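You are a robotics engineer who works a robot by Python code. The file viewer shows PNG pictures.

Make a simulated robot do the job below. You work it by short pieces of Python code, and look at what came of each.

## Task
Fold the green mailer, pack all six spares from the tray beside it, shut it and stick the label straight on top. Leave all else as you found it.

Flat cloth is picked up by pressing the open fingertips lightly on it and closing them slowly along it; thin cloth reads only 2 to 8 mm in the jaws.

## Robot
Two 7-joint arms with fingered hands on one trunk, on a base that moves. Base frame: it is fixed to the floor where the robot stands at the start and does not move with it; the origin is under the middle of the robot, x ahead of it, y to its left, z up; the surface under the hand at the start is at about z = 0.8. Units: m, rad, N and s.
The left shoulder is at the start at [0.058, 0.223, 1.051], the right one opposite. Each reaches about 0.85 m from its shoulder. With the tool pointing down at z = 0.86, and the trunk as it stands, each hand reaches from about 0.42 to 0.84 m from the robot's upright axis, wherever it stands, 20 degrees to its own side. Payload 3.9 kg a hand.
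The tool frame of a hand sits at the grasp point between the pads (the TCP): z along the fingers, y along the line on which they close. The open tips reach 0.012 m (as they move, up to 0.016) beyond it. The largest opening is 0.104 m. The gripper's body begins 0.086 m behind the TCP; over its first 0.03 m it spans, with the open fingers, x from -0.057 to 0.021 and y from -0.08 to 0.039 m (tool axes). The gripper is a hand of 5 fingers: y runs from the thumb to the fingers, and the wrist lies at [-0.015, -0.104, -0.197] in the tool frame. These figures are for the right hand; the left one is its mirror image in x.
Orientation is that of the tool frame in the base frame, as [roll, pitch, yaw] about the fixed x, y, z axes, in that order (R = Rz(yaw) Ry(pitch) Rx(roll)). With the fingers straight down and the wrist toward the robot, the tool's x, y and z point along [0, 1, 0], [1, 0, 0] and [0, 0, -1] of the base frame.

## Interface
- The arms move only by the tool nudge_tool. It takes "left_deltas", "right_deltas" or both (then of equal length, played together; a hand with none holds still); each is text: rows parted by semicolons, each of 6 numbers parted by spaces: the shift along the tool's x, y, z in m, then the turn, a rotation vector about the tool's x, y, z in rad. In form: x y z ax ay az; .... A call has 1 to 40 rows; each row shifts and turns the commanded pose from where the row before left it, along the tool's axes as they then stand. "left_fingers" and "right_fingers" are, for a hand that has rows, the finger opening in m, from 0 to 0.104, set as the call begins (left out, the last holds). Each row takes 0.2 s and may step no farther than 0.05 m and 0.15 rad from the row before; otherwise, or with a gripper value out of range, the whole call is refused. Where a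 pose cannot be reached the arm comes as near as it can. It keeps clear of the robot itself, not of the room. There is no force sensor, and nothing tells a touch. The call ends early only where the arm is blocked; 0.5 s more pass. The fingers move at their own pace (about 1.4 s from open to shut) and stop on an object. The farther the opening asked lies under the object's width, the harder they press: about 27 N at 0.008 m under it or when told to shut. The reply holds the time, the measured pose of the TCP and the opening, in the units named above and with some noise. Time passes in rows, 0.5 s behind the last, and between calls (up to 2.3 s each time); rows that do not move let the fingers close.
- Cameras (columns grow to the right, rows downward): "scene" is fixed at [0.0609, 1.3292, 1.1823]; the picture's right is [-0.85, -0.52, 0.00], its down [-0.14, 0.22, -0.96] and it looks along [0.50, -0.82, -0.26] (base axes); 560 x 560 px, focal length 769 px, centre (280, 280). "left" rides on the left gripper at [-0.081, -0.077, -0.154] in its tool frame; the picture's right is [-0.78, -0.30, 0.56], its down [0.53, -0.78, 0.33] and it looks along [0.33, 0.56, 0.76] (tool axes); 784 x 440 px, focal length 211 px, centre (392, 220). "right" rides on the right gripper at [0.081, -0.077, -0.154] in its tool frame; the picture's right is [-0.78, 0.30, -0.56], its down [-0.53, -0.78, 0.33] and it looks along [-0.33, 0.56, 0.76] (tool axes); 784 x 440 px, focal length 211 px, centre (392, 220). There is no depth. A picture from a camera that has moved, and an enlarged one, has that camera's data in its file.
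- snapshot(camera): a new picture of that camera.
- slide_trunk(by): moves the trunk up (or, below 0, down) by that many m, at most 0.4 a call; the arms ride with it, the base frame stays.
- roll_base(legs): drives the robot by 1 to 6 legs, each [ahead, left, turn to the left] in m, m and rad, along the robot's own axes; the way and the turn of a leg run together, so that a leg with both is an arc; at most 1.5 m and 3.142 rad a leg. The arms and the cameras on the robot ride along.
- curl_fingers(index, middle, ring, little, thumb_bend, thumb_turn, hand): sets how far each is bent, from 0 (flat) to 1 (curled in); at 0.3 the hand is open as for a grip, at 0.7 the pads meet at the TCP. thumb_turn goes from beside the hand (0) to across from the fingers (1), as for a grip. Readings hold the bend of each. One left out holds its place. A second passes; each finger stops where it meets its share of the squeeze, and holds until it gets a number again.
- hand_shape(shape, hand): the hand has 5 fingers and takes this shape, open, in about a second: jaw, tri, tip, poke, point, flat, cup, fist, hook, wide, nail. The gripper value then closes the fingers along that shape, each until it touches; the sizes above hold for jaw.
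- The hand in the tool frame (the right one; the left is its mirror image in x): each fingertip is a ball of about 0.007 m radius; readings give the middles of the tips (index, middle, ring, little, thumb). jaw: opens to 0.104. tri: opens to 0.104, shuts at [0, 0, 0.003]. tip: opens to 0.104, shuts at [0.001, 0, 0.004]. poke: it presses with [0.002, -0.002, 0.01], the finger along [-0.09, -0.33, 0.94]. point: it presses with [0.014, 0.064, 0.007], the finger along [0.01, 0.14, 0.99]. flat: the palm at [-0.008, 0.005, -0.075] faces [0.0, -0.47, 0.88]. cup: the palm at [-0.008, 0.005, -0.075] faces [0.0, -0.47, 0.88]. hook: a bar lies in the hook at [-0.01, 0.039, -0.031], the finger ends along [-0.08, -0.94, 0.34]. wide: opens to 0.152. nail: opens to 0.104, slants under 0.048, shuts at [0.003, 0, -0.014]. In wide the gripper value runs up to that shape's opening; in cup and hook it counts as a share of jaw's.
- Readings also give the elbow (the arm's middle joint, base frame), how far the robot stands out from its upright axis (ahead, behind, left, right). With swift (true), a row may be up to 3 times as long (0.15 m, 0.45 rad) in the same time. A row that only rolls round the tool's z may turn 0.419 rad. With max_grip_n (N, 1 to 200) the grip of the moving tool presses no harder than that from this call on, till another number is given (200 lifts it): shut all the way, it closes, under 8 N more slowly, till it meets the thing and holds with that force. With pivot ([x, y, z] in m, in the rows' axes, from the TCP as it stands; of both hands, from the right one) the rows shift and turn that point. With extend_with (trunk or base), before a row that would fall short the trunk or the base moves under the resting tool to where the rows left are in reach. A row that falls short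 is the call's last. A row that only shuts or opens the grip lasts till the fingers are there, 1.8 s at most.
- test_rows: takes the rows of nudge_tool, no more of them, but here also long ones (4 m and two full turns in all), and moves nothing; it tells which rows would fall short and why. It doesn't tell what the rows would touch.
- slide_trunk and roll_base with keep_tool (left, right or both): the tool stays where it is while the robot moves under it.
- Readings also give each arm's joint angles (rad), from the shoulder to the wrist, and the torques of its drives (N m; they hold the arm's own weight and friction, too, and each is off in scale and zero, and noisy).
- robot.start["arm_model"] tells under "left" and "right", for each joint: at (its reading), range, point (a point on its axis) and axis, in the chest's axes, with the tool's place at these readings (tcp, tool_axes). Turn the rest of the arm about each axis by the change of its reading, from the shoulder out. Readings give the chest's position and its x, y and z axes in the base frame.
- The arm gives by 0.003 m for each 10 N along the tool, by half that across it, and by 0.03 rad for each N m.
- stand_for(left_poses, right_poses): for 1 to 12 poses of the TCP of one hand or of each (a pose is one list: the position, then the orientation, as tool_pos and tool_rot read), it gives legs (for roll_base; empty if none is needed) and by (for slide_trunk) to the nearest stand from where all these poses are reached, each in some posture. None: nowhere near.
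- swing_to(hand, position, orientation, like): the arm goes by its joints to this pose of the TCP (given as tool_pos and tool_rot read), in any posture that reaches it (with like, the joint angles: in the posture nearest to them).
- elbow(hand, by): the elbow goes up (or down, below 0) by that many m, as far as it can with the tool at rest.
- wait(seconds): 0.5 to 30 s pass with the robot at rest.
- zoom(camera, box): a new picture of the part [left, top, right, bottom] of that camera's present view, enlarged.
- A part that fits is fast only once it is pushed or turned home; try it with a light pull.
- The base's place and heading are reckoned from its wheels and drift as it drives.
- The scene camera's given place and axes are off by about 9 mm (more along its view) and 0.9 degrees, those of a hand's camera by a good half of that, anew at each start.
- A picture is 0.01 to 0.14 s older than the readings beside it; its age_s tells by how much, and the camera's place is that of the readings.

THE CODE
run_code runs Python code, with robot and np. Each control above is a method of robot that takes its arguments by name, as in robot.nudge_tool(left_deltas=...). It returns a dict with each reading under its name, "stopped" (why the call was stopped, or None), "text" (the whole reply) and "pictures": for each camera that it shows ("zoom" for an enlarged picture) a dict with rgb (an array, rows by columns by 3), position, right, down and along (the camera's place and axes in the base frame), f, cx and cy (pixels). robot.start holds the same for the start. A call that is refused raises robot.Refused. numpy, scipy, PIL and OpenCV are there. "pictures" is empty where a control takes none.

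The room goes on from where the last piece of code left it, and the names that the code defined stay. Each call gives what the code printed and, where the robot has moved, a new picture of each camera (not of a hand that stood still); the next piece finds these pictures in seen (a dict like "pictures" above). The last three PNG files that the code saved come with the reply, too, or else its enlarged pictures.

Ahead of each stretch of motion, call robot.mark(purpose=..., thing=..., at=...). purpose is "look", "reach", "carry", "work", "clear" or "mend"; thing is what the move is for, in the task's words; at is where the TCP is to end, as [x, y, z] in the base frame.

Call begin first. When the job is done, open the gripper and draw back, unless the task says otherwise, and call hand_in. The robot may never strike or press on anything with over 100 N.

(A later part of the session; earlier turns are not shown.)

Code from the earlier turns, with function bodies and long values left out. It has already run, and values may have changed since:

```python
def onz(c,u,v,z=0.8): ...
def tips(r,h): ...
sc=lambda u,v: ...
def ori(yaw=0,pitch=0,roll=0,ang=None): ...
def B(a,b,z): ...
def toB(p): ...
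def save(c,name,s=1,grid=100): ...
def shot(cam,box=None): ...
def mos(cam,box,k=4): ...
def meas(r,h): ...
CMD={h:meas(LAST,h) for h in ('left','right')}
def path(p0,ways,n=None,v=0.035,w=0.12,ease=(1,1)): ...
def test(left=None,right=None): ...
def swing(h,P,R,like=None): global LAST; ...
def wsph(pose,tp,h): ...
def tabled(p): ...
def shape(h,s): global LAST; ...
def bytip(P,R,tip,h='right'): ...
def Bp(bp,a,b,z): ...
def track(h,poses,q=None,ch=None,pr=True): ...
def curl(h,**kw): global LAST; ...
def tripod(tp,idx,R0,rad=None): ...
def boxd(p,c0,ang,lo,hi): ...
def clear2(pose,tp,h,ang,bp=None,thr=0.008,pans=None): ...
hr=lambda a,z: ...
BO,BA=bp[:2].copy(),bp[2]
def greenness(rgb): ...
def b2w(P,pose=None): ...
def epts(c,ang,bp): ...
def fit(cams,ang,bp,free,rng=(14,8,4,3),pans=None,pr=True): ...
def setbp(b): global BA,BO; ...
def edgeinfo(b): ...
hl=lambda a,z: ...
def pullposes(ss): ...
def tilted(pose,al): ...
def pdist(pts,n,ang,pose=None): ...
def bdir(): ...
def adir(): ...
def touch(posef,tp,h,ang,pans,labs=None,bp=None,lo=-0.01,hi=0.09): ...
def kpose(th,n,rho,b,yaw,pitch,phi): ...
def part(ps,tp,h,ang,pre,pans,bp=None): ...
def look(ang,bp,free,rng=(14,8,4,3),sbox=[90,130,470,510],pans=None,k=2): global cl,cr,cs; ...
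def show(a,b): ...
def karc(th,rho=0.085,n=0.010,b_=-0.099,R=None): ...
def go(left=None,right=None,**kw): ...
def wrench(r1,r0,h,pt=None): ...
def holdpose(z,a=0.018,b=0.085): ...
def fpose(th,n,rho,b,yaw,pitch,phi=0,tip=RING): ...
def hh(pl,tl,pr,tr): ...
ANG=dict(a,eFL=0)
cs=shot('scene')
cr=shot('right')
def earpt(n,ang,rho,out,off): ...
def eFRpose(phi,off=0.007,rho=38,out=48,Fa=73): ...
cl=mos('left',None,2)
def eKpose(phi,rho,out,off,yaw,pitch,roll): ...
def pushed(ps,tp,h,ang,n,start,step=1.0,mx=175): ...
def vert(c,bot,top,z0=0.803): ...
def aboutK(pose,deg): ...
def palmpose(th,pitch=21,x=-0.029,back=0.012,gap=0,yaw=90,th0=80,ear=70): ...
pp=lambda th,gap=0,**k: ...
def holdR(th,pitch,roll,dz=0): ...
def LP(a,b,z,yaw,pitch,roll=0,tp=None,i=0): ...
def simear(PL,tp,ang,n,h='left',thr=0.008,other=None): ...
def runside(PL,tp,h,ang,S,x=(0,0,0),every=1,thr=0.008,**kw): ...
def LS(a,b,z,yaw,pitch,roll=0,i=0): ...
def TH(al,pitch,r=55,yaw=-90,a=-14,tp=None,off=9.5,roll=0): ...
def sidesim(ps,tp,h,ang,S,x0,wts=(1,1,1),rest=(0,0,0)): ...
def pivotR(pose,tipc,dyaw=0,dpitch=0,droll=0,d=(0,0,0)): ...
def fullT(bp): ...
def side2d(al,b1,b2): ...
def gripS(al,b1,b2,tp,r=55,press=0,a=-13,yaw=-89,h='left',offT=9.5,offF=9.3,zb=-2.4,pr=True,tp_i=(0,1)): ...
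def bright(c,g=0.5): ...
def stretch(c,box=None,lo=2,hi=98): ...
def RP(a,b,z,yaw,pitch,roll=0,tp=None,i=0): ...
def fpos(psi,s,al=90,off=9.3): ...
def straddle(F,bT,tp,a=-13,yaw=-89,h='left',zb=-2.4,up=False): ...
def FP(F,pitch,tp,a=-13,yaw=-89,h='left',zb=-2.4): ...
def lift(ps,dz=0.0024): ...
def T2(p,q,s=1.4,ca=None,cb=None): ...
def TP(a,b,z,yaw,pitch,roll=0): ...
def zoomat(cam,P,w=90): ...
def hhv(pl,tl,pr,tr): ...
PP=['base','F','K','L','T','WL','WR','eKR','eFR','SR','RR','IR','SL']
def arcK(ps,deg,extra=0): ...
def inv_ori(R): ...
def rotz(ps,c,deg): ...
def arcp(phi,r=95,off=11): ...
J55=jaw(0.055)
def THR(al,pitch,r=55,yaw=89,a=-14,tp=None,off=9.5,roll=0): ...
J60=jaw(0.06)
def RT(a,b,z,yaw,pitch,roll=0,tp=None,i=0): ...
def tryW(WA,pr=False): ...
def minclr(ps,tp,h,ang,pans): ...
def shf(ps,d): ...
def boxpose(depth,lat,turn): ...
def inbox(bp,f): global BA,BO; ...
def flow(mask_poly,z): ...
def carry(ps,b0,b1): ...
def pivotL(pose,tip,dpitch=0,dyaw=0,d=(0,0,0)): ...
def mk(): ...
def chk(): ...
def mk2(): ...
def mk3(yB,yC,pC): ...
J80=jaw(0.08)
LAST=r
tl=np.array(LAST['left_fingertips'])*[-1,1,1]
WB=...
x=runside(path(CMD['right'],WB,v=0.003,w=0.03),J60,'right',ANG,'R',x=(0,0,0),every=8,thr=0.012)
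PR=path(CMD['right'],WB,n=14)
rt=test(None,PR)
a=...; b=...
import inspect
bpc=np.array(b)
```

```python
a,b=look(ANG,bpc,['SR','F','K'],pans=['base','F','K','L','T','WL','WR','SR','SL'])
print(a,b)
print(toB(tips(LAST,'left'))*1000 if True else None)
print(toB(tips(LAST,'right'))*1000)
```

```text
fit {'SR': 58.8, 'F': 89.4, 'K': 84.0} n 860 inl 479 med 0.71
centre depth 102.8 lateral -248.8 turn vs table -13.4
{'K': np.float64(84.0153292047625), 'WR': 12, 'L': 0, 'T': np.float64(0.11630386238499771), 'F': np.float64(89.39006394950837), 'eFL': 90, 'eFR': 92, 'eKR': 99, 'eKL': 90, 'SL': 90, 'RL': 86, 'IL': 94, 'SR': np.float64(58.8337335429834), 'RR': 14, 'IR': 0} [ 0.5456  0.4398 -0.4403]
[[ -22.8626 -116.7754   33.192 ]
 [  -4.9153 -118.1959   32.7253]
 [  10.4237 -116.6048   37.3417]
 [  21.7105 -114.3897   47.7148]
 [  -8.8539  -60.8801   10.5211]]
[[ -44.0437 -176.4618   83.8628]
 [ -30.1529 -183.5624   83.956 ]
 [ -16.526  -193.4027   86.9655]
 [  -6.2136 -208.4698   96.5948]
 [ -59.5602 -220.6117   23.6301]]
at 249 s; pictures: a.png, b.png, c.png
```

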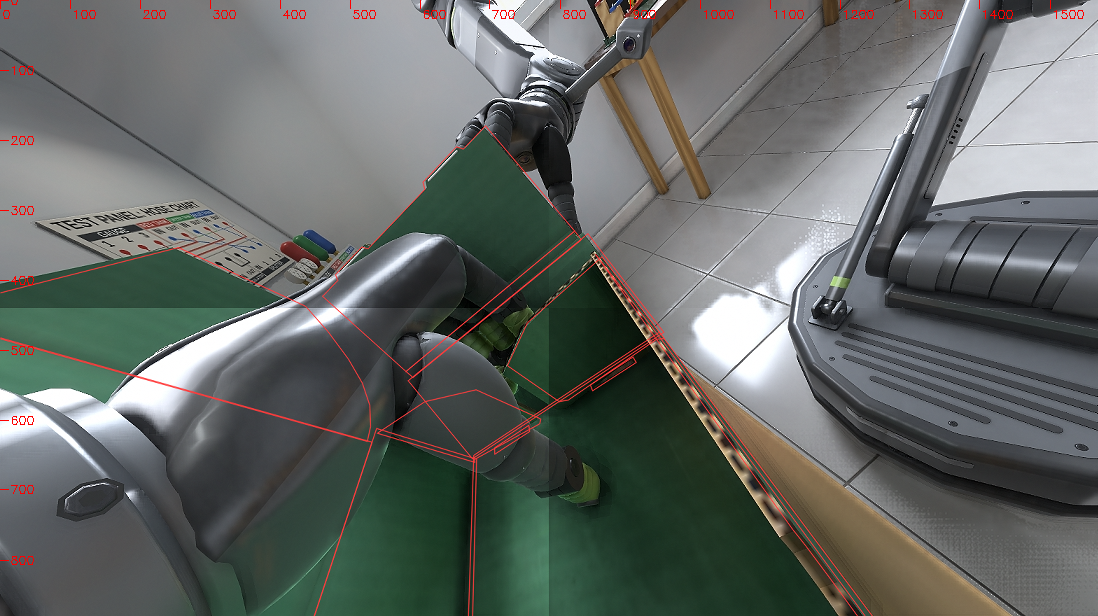

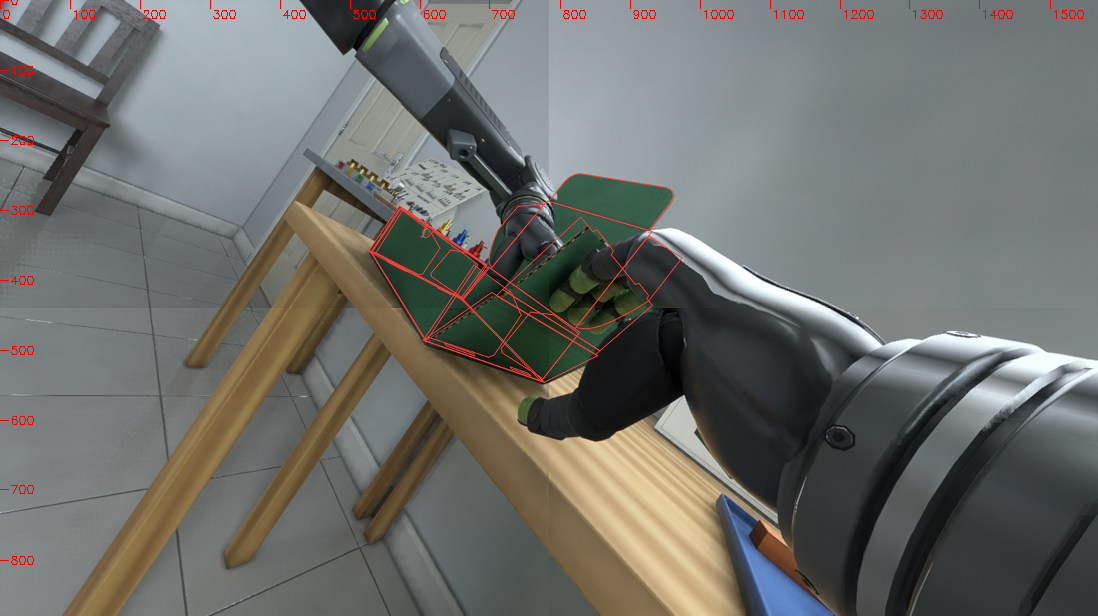

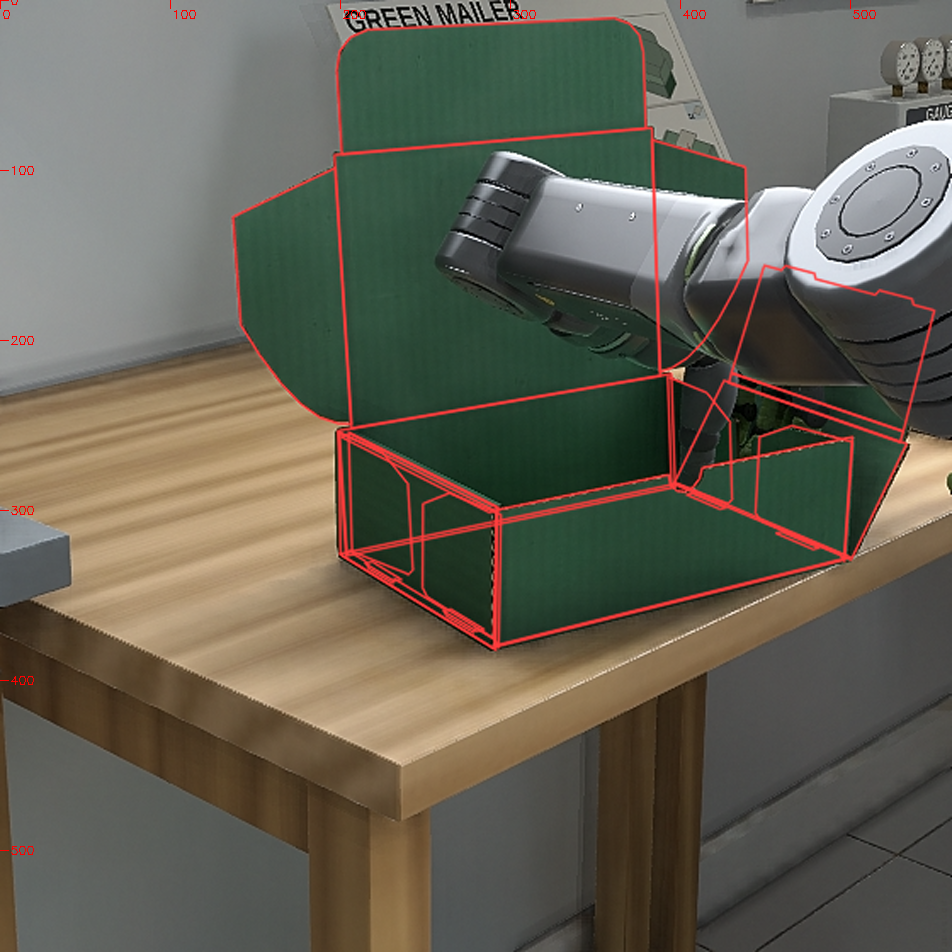

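```python
ANG.update(F=90)
cur=CMD['left'];m_=meas(LAST,'left')
print(toB(cur[0])*1000,toB(m_[0])*1000,inv_ori(cur[1]))
TLc=((tips(LAST,'left')-m_[0])@m_[1])*[-1,1,1]
print(TLc*1000)
ho=LP(-28,-7,3.5,-85,1,5,J80,0)
print(toB(ho[0])*1000,toB(ho[0]+(J80*[-1,1,1])@ho[1].T)*1000)
up_=np.array([0,0,1.]);
ways=[shf(cur,up_*0.009),shf(cur,up_*0.026-bdir()*0.006),shf(cur,up_*0.052-bdir()*0.006),TP(-20,-90,94,-92,12,2)]
PL=path(cur,ways,v=0.02,ease=(1,0))
for ps in PL: print((toB(ps[0])*1000).round(0),clear2(ps,TLc,'left',ANG,thr=0.006,pans=PP))
```

```text
[ -21.7263 -114.0377   25.2853] [ -15.5153 -116.6486   31.4   ] [-96.  20.   0.]
[[  7.3   1.4  -1.4]
 [-10.7   0.9  -1.1]
 [-25.8  -0.5  -6.5]
 [-36.8  -0.2 -17.4]
 [ -1.1 -59.9   1.1]]
[-26.4166  39.4485   6.3534] [[-28.      -7.       3.5   ]
 [-10.8436  -6.1066   4.0861]
 [  5.3706  -5.4434   9.4564]
 [ 18.3287  -2.4343  28.3388]
 [-30.7642  86.6696   3.5761]]
[ -22. -114.   33.] ['base:thumb3+ 0.5', 'eKR:little3- -2.8', 'eFR:index3- -7.8', 'table:thumb3 3.2']
[ -22. -119.   46.] ['eKR:little3- 2.0', 'eFR:index3- -4.4']
[ -22. -120.   63.] ['eFR:index3- -3.0']
[ -22. -120.   78.] ['eFR:index3- 5.9']
[ -21. -110.   88.] []
[-20. -90.  94.] []
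at 249 s; pictures: none, as the robot has not moved
```

```python
test(left=PL)
robot.mark(purpose="reach",thing="floor of the green mailer (to steady it)",at=ho[0].tolist())
go(left=PL)
a,b=look(ANG,bpc,['SR','F','K'],pans=['base','F','K','L','T','WL','WR','SR','SL'])
print(a,b)
```

```text
every row is in reach
left fingertips at the last pose, as now bent (base frame): [[0.485, 0.366, 0.898], [0.499, 0.359, 0.898], [0.514, 0.355, 0.903], [0.524, 0.351, 0.915], [0.517, 0.416, 0.883]]
t 250.2 stopped None
left B [-17.9 -92.3  95.9] err mm [ 2.1 -2.3  1.9] rot [-0.002 -0.001  0.004] w 0.043 q [ 1.22  0.17 -0.93  0.94  1.74 -1.53 -1.35] el [0.31 0.66 1.03]
   bend [0.74, 0.73, 0.74, 0.75, 0.33, 0.98] tipsB [[-23.9, -90.2, 97.4], [-7.7, -93.6, 98.4], [7.7, -91.2, 103.0], [18.4, -89.6, 114.1], [-15.3, -33.8, 81.2]]
right B [ -50.7 -201.8   56.3] err mm [-0.6 -2.1 -0.7] rot [-0.003  0.003  0.003] w 0.061 q [ 1.31  0.99 -2.12  2.   -1.38 -0.79  2.53] el [ 0.14 -0.08  1.08]
   bend [0.47, 0.47, 0.47, 0.46, 0.46, 1.0] tipsB [[-45.3, -176.2, 84.0], [-29.6, -183.6, 83.4], [-15.9, -193.4, 86.4], [-5.6, -208.5, 96.1], [-59.0, -220.7, 23.1]]
EXTRA ["left joints allow a turn about the tool's z of: [0.524, -4.014]"]
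fit {'SR': 83.0, 'F': 93.3, 'K': 84.5} n 416 inl 132 med 1.63
centre depth 102.8 lateral -248.8 turn vs table -13.4
{'K': np.float64(84.51977727808337), 'WR': 12, 'L': 0, 'T': np.float64(0.11630386238499771), 'F': np.float64(93.33882647511656), 'eFL': 90, 'eFR': 92, 'eKR': 99, 'eKL': 90, 'SL': 90, 'RL': 86, 'IL': 94, 'SR': np.float64(83.04137420669161), 'RR': 14, 'IR': 0} [ 0.5456  0.4398 -0.4403]
at 250 s; pictures: scene, left, a.png, b.png, c.png
```

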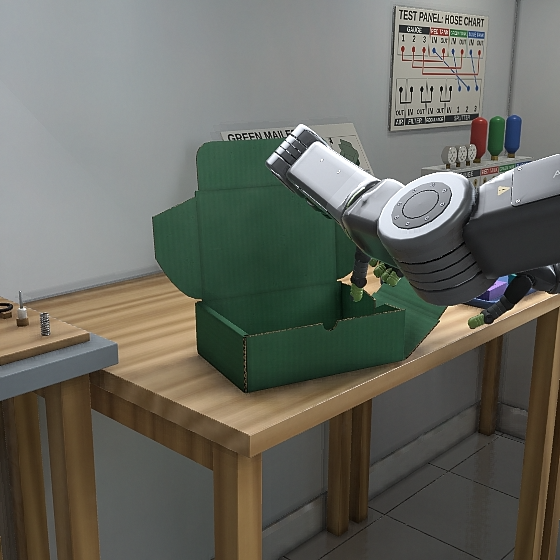

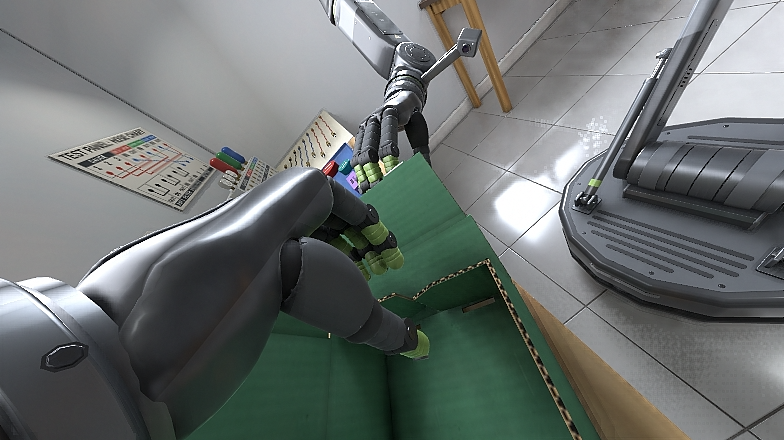

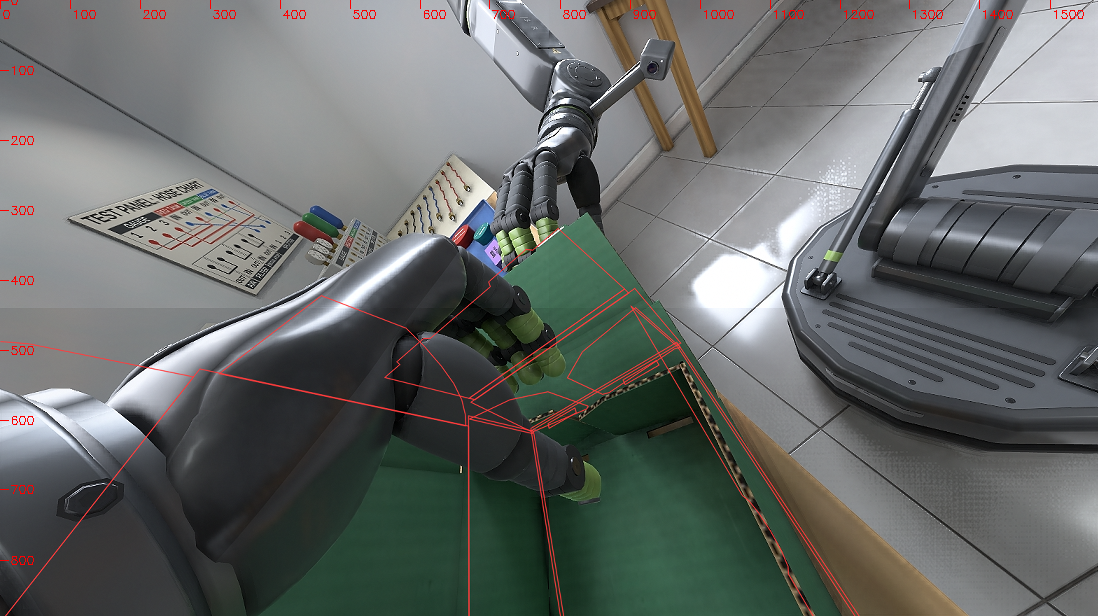

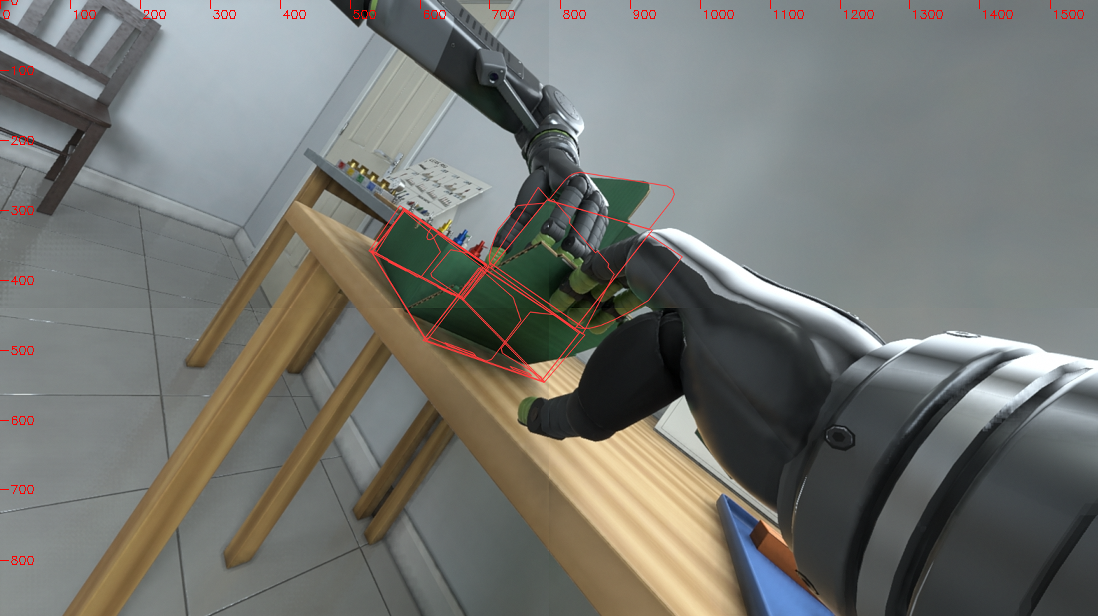

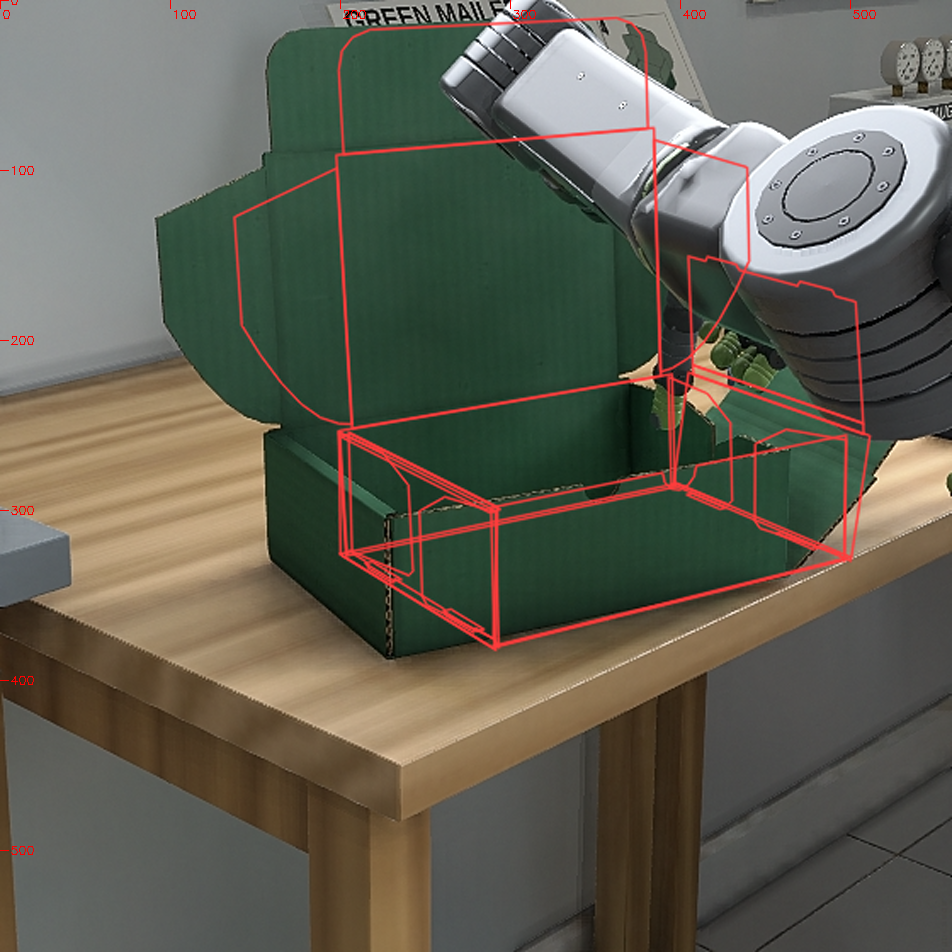

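```python
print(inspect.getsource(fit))
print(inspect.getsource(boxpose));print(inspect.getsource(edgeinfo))
# corner measurements in scene picture (c.png is 1.7x of cs)
def sc(u,v,z): return onz(cs,u/1.7,v/1.7,z)
print(sc(390,657,0.8),sc(790,572,0.8),sc(268,560,0.8))
```

```text
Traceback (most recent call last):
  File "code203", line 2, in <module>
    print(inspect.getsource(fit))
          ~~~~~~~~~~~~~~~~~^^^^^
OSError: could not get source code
at 250 s; pictures: none, as the robot has not moved
```

```python
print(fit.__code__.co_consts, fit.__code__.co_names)
def sc_(u,v,z): return onz(cs,u/1.7,v/1.7,z)
p1_,p2_,p3_=sc_(390,657,0.8),sc_(790,572,0.8),sc_(268,560,0.8)
print(p1_,p2_,p3_)
q1_,q2_,q3_=sc_(497,649,0.8),sc_(850,559,0.8),sc_(340,554,0.8)
print(q1_,q2_,q3_)
print(toB(np.array([p1_,p2_,p3_]))*1000,toB(np.array([q1_,q2_,q3_]))*1000)
```

```text
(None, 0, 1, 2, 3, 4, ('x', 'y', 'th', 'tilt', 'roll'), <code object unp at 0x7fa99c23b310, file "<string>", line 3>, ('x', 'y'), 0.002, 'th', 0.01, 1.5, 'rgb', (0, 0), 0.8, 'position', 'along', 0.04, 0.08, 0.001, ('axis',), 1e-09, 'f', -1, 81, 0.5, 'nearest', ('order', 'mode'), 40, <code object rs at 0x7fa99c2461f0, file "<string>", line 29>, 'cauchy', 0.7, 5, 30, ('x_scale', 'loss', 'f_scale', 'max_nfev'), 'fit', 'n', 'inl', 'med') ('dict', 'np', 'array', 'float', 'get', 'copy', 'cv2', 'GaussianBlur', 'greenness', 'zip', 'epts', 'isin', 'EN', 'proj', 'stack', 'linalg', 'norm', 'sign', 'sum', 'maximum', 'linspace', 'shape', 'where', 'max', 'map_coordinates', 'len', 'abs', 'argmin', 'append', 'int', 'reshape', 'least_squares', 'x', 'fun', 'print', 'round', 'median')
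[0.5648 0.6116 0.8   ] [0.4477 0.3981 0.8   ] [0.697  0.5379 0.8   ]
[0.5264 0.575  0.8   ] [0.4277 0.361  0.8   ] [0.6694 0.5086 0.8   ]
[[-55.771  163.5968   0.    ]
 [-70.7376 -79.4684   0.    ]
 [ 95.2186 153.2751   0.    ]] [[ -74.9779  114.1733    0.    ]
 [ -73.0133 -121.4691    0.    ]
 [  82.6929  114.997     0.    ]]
at 250 s; pictures: none, as the robot has not moved
```

```python
c_=B(0.009,0.042,0)
A0=dict(ANG);A0.update(SR=42,RR=10,IR=0)
a,b=fit([cl,cr,cs],A0,np.array([c_[0],c_[1],BA-0.07]),['x','y','th','SR','F','K'],rng=(20,14,8,4,3),pans=['base','F','K','L','T','WL','WR','SR','SL'])
a,b=fit([cl,cr,cs],a,b,['x','y','th','SR','F','K','RR','eFR','eKR'],rng=(14,8,4,3),pans=PP)
edgeinfo(b);show(a,b);print(a,b)
```

```text
fit {'x': 0.5704, 'y': 0.4747, 'th': -0.5267, 'SR': 43.0, 'F': 90.4, 'K': 84.5} n 828 inl 434 med 0.95
fit {'x': 0.5701, 'y': 0.4744, 'th': -0.5287, 'SR': 42.3, 'F': 90.7, 'K': 84.5, 'RR': 5.8, 'eFR': 84.9, 'eKR': 102.9} n 946 inl 473 med 1.0
centre depth 119.6 lateral -209.9 turn vs table -18.4
{'K': np.float64(84.47239412382937), 'WR': 12, 'L': 0, 'T': np.float64(0.11630386238499771), 'F': np.float64(90.66319670381277), 'eFL': 90, 'eFR': np.float64(84.88513706314686), 'eKR': np.float64(102.91343142861871), 'eKL': 90, 'SL': 90, 'RL': 86, 'IL': 94, 'SR': np.float64(42.34723206814974), 'RR': np.float64(5.7570700510463135), 'IR': 0} [ 0.5701  0.4744 -0.5287]
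at 250 s; pictures: a.png, b.png, c.png
```

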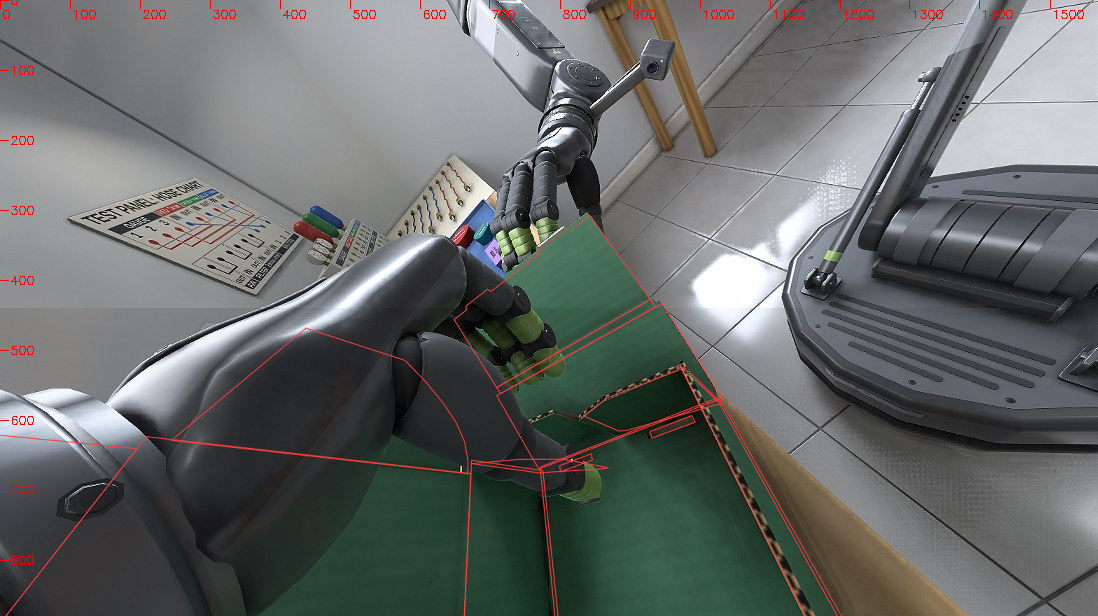

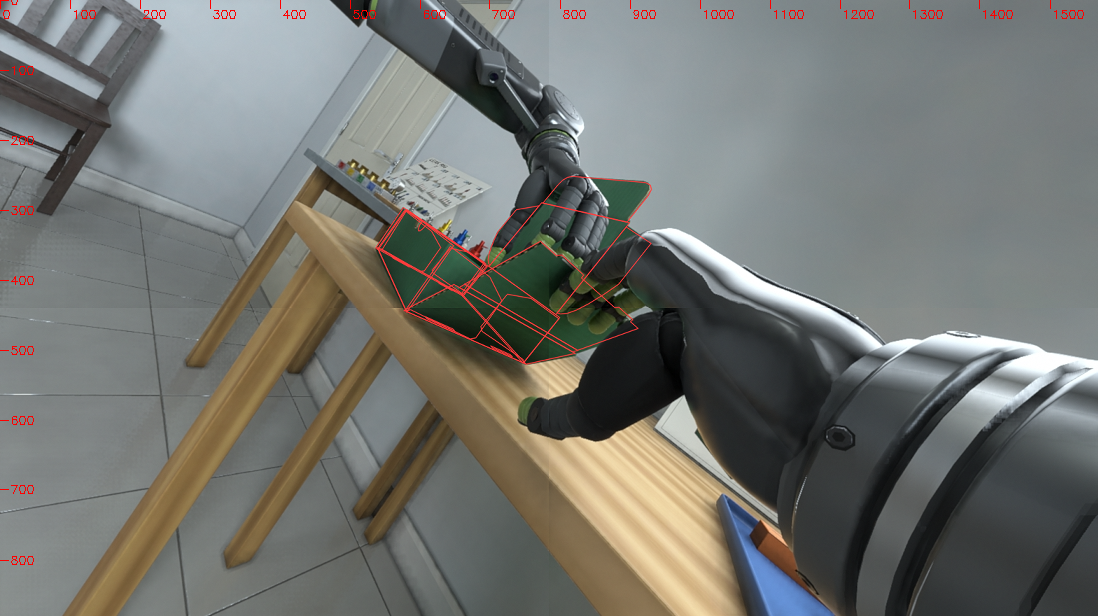

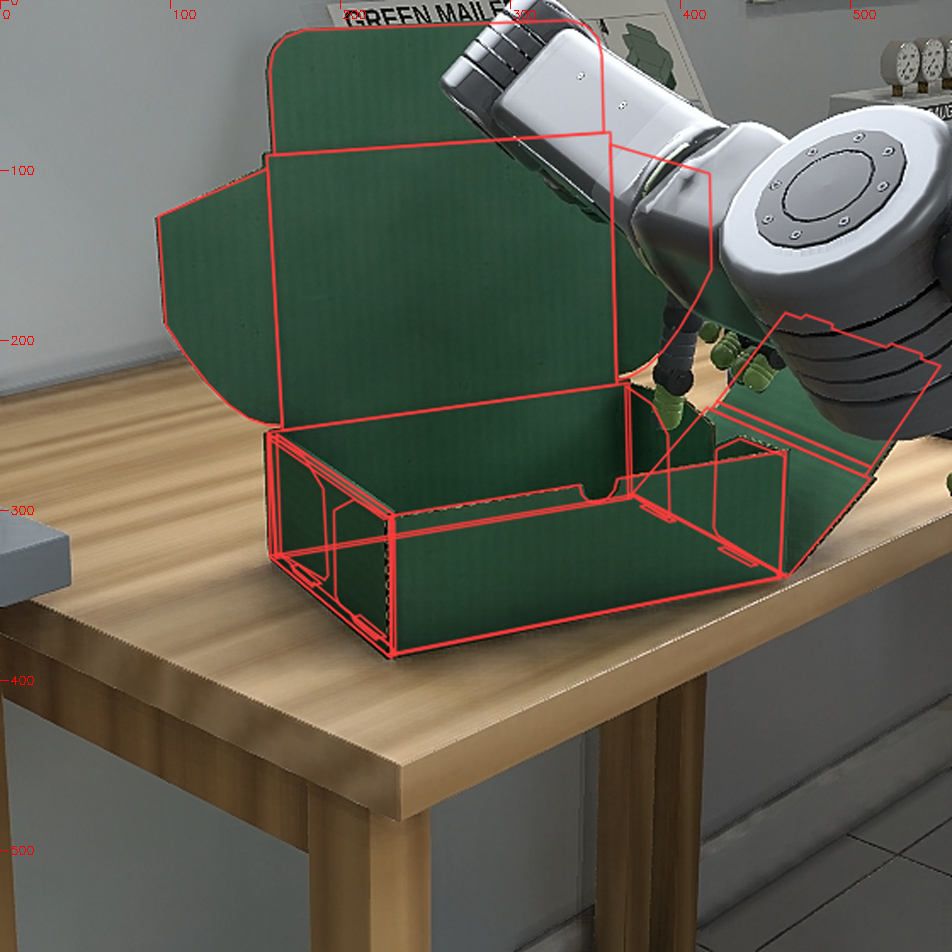

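```python
bpc=np.array(b);setbp(bpc);ANG.update(SR=42.3,RR=6,IR=0,eFR=85,eKR=85,F=90.5,K=84.5)
print(toB(tips(LAST,'right'))*1000, inv_ori(CMD['right'][1]),toB(CMD['left'][0])*1000,inv_ori(CMD['left'][1]))
ho=LP(-28,-7,3.5,-85,1,5,J80,0)
PL=path(CMD['left'],[TP(-25,10,85,-86,3,4),shf(ho,up_*0.02),ho])
test(left=PL)
track('left',PL)
print(LAST['text'])
```

```text
[[ -33.2929 -221.7216   84.0149]
 [ -16.9556 -227.7241   83.4454]
 [  -2.4931 -236.2949   86.4383]
 [   9.1466 -250.373    96.0516]
 [ -42.9535 -267.255    23.1289]] [68. 53. -0.] [ -15.6725 -133.6526   94.    ] [-87.  12.   2.]
every row is in reach
left fingertips at the last pose, as now bent (base frame): [[0.563, 0.524, 0.81], [0.576, 0.514, 0.812], [0.591, 0.51, 0.818], [0.6, 0.505, 0.83], [0.593, 0.574, 0.807]]
left ik err 0.0000 margin 0.40 q [ 1.28  0.24 -1.06  0.49  1.72 -1.53 -1.84] elbow [0.32 0.68 1.05] wrist [0.61 0.62 1.  ]
time: 250.2
left_tool_pos: [0.49, 0.364, 0.8959]
left_tool_rot: [2.93, -0.034, -0.472]
left_gripper_width: 0.043
left_shape: fingers
left_bend: [0.74, 0.73, 0.74, 0.75, 0.33, 0.98]
left_fingertips: [[-0.006, -0.0015, -0.0021], [0.0104, 0.0014, -0.0019], [0.0258, -0.0005, -0.0065], [0.0368, -0.0002, -0.0174], [0.0003, -0.0603, 0.0021]]
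left_joint angles: [1.223, 0.166, -0.934, 0.941, 1.744, -1.527, -1.353]
left_joint torques: [18.71, -1.01, 3.88, 3.67, 0.66, 0.24, -0.03]
left_elbow: [0.3141, 0.6571, 1.0306]
right_tool_pos: [0.4137, 0.2789, 0.8563]
right_tool_rot: [2.214, -0.004, 2.232]
right_gripper_width: 0.061
right_shape: jaw
right_bend: [0.47, 0.47, 0.47, 0.46, 0.46, 1.0]
right_fingertips: [[0.0069, 0.0373, 0.0036], [-0.0105, 0.0372, 0.0043], [-0.0271, 0.0381, 0.0004], [-0.0431, 0.0406, -0.0124], [-0.0013, -0.0389, 0.0034]]
right_joint angles: [1.312, 0.991, -2.115, 1.995, -1.377, -0.792, 2.534]
right_joint torques: [12.67, 2.05, 6.43, 3.26, -0.44, -0.99, 0.01]
right_elbow: [0.1412, -0.0836, 1.0781]
left joints allow a turn about the tool's z of: [0.524, -4.014]
trunk travel left (down, up): [-0.265, 0.127]
robot x, y, heading: [-0.0342, 0.4191, -0.065]
stands out: [0.65, 0.386, 0.341, 0.565]
chest position: [-0.0446, 0.4171, 1.1488]
chest axes: [[0.9962, -0.0627, -0.061], [0.0629, 0.998, 0.0009], [0.0608, -0.0048, 0.9981]]
at 250 s; pictures: scene
```

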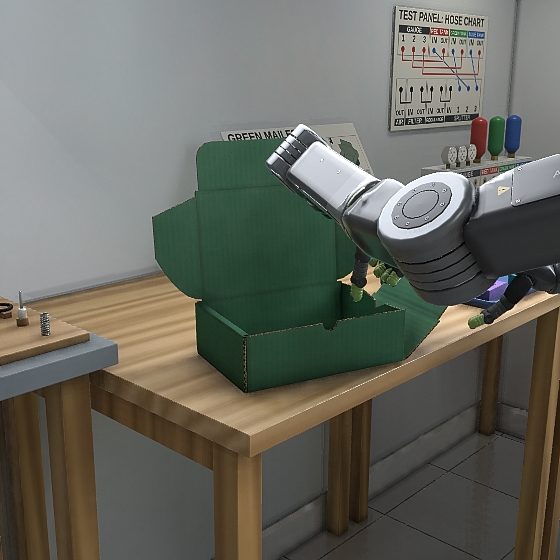

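```python
WB,WC=mk3(66,68,50)
PRr=path(CMD['right'],[WB[-1]]+WC,v=0.018,w=0.08)
print(len(PRr))
x_=runside(PRr,J55,'right',ANG,'R',x=(42,6,0),every=1)
test(right=PRr);qq=track('right',PRr)
for ps in PL[::2]+[PL[-1]]: print((toB(ps[0])*1000).round(0),clear2(ps,J80,'left',ANG,thr=0.012,pans=PP))
print([hh(ho,J80,ps,J55) for ps in PRr[-5:]])
```

```text
13
[ -36. -213.   82.] [ -47. -254.   28.] [36. 15.  9.] {'index2': 'IR a-39 r139 n-10 c0.0'} []
[ -40. -197.   82.] [ -51. -238.   28.] [37. 12. 10.] {'middle3': 'IR a-24 r126 n1 c-7.9', 'index2': 'IR a-49 r151 n1 c-7.9', 'ring2': 'IR a-11 r140 n-2 c-7.9', 'ring3': 'IR a-11 r140 n-2 c-7.4', 'index3': 'IR a-40 r115 n3 c-6.1', 'middle2': 'IR a-29 r150 n4 c-6.1', 'index1': 'IR a-51 r155 n1 c-4.4'} []
[ -40. -180.   82.] [ -52. -222.   28.] [29. 20. 19.] {'ring3': 'IR a-10 r123 n6 c-2.8', 'ring2': 'IR a-14 r147 n7 c-2.8', 'little3': 'IR a-2 r138 n-7 c-2.7', 'index1': 'IR a-53 r155 n8 c-1.1', 'little2': 'IR a-5 r152 n-9 c0.3'} []
[ -36. -168.   84.] [ -48. -209.   30.] [20. 11. 10.] {} []
[ -26. -156.   96.] [ -38. -198.   42.] [21. 11. 10.] {'thumb1': 'IR a-57 r147 n-7 c-8.6', 'thumb3': 'IR a-43 r103 n-1 c-8.6', 'thumb2': 'IR a-46 r111 n-5 c-6.9'} []
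[ -19. -143.  101.] [ -30. -186.   47.] [12.  2.  1.] {} []
[ -14. -126.  102.] [ -26. -169.   49.] [12.  2.  1.] - []
[ -11. -108.  102.] [ -23. -151.   50.] [12.  2.  1.] - []
[-10. -89. 104.] [ -21. -135.   54.] [12.  2.  1.] - ['eFR:thumb3- 5.0']
[ -9. -79. 104.] [ -19. -128.   57.] [12.  2.  1.] - ['eFR:thumb3- -1.6']
[ -9. -75. 102.] [ -18. -128.   58.] [12.  2.  1.] - ['eFR:thumb3- -2.2']
[ -9. -73.  98.] [ -17. -128.   57.] [12.  2.  1.] - ['eFR:thumb3- -1.7']
[ -9. -73.  96.] [ -17. -129.   56.] [12.  2.  1.] - ['eFR:thumb3- -1.2']
every row is in reach
right fingertips at the last pose, as now bent (base frame): [[0.527, 0.417, 0.898], [0.539, 0.405, 0.898], [0.549, 0.393, 0.902], [0.557, 0.378, 0.912], [0.489, 0.368, 0.854]]
right ik err 0.0000 margin 0.51 q [ 1.32  0.66 -1.7   1.74 -0.14 -0.27  1.48] elbow [ 0.23 -0.01  1.06] wrist [0.38 0.24 0.98]
[ -17. -115.   94.] []
[-21. -48.  92.] []
[-25.   3.  86.] []
[-26.  37.  41.] []
[-26.  39.   6.] ['base:thumb3+ -7.1', 'table:thumb3 -4.4']
[-26.  39.   6.] ['base:thumb3+ -7.1', 'table:thumb3 -4.4']
['middle1-index3 71', 'middle1-index3 63', 'middle1-index3 58', 'middle1-index3 55', 'middle1-index3 53']
at 250 s; pictures: scene
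```

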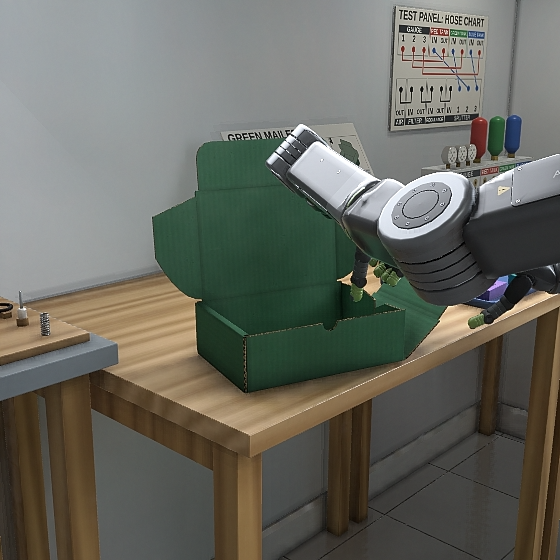

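```python
fine=path(CMD['right'],[WB[-1]]+WC,n=90,ease=(0,0))
x_=runside(fine,J60,'right',ANG,'R',x=(42.5,6,0),every=4)
```

```text
[ -33. -218.   84.] [ -45. -262.   26.] [35. 15.  9.] {'index2': 'IR a-36 r144 n-10 c0.0'} []
[ -37. -207.   84.] [ -49. -251.   26.] [34. 18. 16.] {'index2': 'IR a-40 r138 n-10 c0.0', 'index3': 'IR a-37 r122 n-10 c0.1'} []
[ -39. -196.   84.] [ -52. -240.   26.] [41. 17. 14.] {'index3': 'IR a-39 r113 n-10 c0.0'} []
[ -40. -187.   84.] [ -53. -231.   26.] [46. 17. 14.] {'index3': 'IR a-40 r106 n-10 c0.0'} []
[ -40. -178.   84.] [ -53. -222.   26.] [51. 16. 13.] {'index3': 'IR a-40 r101 n-10 c0.0'} []
[ -38. -171.   84.] [ -51. -215.   26.] [56. 16. 12.] {'index3': 'IR a-38 r96 n-10 c-0.0'} []
[ -34. -165.   88.] [ -47. -209.   30.] [60. 17. 13.] {'index3': 'IR a-34 r96 n-10 c0.0'} []
[ -29. -158.   95.] [ -41. -203.   37.] [61. 21. 17.] {'index3': 'IR a-29 r101 n-10 c0.0'} []
[ -23. -152.  101.] [ -36. -197.   43.] [62. 26. 22.] {'index3': 'IR a-23 r107 n-10 c0.0'} []
[ -19. -144.  103.] [ -32. -189.   45.] [63. 30. 25.] {'index3': 'IR a-19 r108 n-10 c0.0'} []
[ -16. -135.  103.] [ -29. -181.   46.] [58. 40. 35.] {'index3': 'IR a-16 r117 n-10 c0.0'} []
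[ -14. -125.  104.] [ -26. -171.   47.] [49. 48. 45.] {'thumb3': 'SR a-26 r69 n-10 c0.0', 'index3': 'IR a-14 r135 n-10 c0.0'} []
[ -12. -114.  104.] [ -25. -161.   48.] [56. 48. 44.] {'thumb3': 'SR a-25 r62 n-10 c0.0', 'index3': 'IR a-12 r133 n-10 c0.0'} []
[ -11. -105.  104.] [ -23. -151.   48.] [65. 46. 42.] {'thumb3': 'SR a-23 r57 n-10 c0.0', 'index3': 'IR a-11 r130 n-10 c0.0'} []
[-10. -96. 105.] [ -22. -144.   50.] [73. 43. 39.] {'thumb3': 'SR a-22 r54 n-10 c0.0', 'index3': 'IR a-10 r128 n-10 c0.0'} []
[ -9. -87. 106.] [ -21. -136.   52.] [81. 39. 35.] {'thumb3': 'SR a-21 r53 n-10 c0.0', 'index3': 'IR a-9 r126 n-10 c0.0'} ['eFR:thumb3- 6.4']
[ -9. -80. 107.] [ -21. -131.   54.] [87. 35. 32.] {'thumb3': 'SR a-21 r54 n-10 c-0.0', 'index3': 'IR a-9 r125 n-10 c0.0'} ['eFR:thumb3- 1.3']
[ -9. -78. 106.] [ -20. -130.   55.] [88. 36. 32.] {'thumb3': 'SR a-20 r54 n-10 c0.0', 'index3': 'IR a-9 r126 n-10 c0.0'} ['eFR:thumb3- 0.3']
[ -8. -76. 105.] [ -19. -130.   56.] [88. 36. 33.] {'thumb3': 'SR a-19 r55 n-10 c0.0', 'index3': 'IR a-8 r127 n-10 c0.0'} ['eFR:thumb3- -0.1']
[ -8. -74. 104.] [ -19. -130.   56.] [88. 37. 33.] {'thumb3': 'SR a-19 r55 n-10 c-0.0', 'index3': 'IR a-8 r127 n-10 c0.0'} ['eFR:thumb3- -0.3']
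[ -8. -73. 103.] [ -18. -130.   56.] [88. 38. 35.] {'index3': 'IR a-8 r128 n-10 c-0.0', 'thumb3': 'SR a-18 r56 n-10 c0.0'} ['eFR:thumb3- -0.3']
[ -8. -72. 101.] [ -18. -130.   56.] [88. 40. 36.] {'index3': 'IR a-8 r128 n-10 c-0.0', 'thumb3': 'SR a-18 r55 n-10 c0.0'} ['eFR:thumb3- 0.0']
[ -8. -71.  98.] [ -18. -131.   55.] [87. 42. 38.] {'index3': 'IR a-8 r128 n-10 c-0.0', 'thumb3': 'SR a-18 r55 n-10 c0.0'} ['eFR:thumb3- 0.6']
[ -8. -71.  97.] [ -18. -131.   55.] [87. 42. 38.] {'index3': 'IR a-8 r128 n-10 c-0.0', 'thumb3': 'SR a-18 r54 n-10 c0.0'} ['eFR:thumb3- 0.8']
at 250 s; pictures: none, as the robot has not moved
```

```python
W_=[RT(-30,-172,84,68,55),RT(-20,-140,95,70,56,0,J55),THR(74,52,r=48,yaw=74,a=-20),THR(89,46,r=52,yaw=80,a=-17),THR(89,36,yaw=86,a=-15)]
fine=path(CMD['right'],W_,n=90,ease=(0,0))
x_=runside(fine,J60,'right',ANG,'R',x=(42.5,6,0),every=5,wts=(1,1.3,2),rest=(15,0,0))
PRr=path(CMD['right'],W_,v=0.018,w=0.08);print(len(PRr));test(right=PRr);qq=track('right',PRr)
```

```text
[ -33. -218.   84.] [ -44. -262.   26.] [39.  9.  6.] {'index2': 'IR a-35 r143 n-10 c0.0', 'middle2': 'IR a-18 r146 n-11 c0.3'} []
[ -33. -205.   84.] [ -45. -248.   25.] [43. 10.  6.] {'index2': 'IR a-36 r133 n-10 c0.0'} []
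[ -33. -192.   84.] [ -44. -235.   25.] [48. 11.  6.] {'index2': 'IR a-36 r125 n-10 c0.0'} []
[ -31. -180.   84.] [ -42. -222.   24.] [55.  9.  5.] {'index3': 'IR a-31 r101 n-10 c-0.0'} []
[ -29. -168.   84.] [ -40. -210.   25.] [62.  9.  4.] {'index3': 'IR a-29 r95 n-10 c-0.0'} []
[ -26. -157.   89.] [ -36. -199.   29.] [69. 10.  5.] {'index3': 'IR a-26 r94 n-10 c-0.0'} []
[ -21. -145.   95.] [ -31. -187.   34.] [75. 12.  6.] {'index3': 'IR a-21 r96 n-10 c-0.0'} []
[ -18. -133.   98.] [ -27. -175.   38.] [82. 14.  7.] {'index3': 'IR a-18 r96 n-10 c0.0'} []
[ -16. -118.   99.] [ -24. -162.   40.] [90. 16.  8.] {'index3': 'IR a-16 r96 n-10 c0.0'} []
[ -14. -104.  100.] [ -22. -149.   41.] [90. 31. 16.] {'index3': 'IR a-14 r100 n-10 c0.0'} []
[-13. -95. 101.] [ -20. -141.   44.] [90. 37. 20.] {'index3': 'IR a-13 r106 n-10 c0.0'} []
[-13. -88. 102.] [ -19. -136.   46.] [90. 39. 22.] {'index3': 'IR a-13 r112 n-10 c0.0'} ['eFR:thumb3- 6.4']
[-13. -83. 104.] [ -18. -133.   49.] [90. 40. 23.] {'index3': 'IR a-13 r117 n-10 c0.0'} ['eFR:thumb3- 2.7']
[-14. -79. 104.] [ -17. -131.   51.] [90. 41. 23.] {'index3': 'IR a-14 r121 n-10 c0.0'} ['eFR:thumb3- 0.6']
[-14. -76. 103.] [ -17. -130.   52.] [90. 42. 24.] {'index3': 'IR a-14 r122 n-10 c0.0'} ['eFR:thumb3- 0.1']
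[-15. -74. 102.] [ -17. -130.   53.] [90. 44. 25.] {'index3': 'IR a-15 r123 n-10 c0.0', 'middle3': 'IR a2 r122 n-10 c0.4'} ['eFR:thumb3- -0.2']
[-15. -72. 101.] [ -16. -130.   54.] [90. 45. 26.] {'index3': 'IR a-15 r124 n-10 c0.0', 'middle3': 'IR a2 r123 n-10 c0.2'} ['eFR:thumb3- -0.2']
[-16. -71.  99.] [ -16. -130.   55.] [90. 46. 27.] {'middle3': 'IR a1 r124 n-10 c0.0', 'index3': 'IR a-16 r124 n-10 c0.0'} ['eFR:thumb3- 0.1']
[-17. -70.  97.] [ -15. -131.   55.] [90. 48. 28.] {'middle3': 'IR a1 r124 n-10 c0.0', 'index3': 'IR a-17 r124 n-10 c0.2'} ['eFR:thumb3- 0.6']
14
every row is in reach
right fingertips at the last pose, as now bent (base frame): [[0.52, 0.422, 0.898], [0.534, 0.412, 0.898], [0.546, 0.402, 0.902], [0.556, 0.388, 0.913], [0.491, 0.367, 0.854]]
right ik err 0.0000 margin 0.52 q [ 1.36  0.65 -1.73  1.64 -0.53 -0.    1.85] elbow [ 0.23 -0.01  1.07] wrist [0.41 0.22 0.98]
at 250 s; pictures: scene
```

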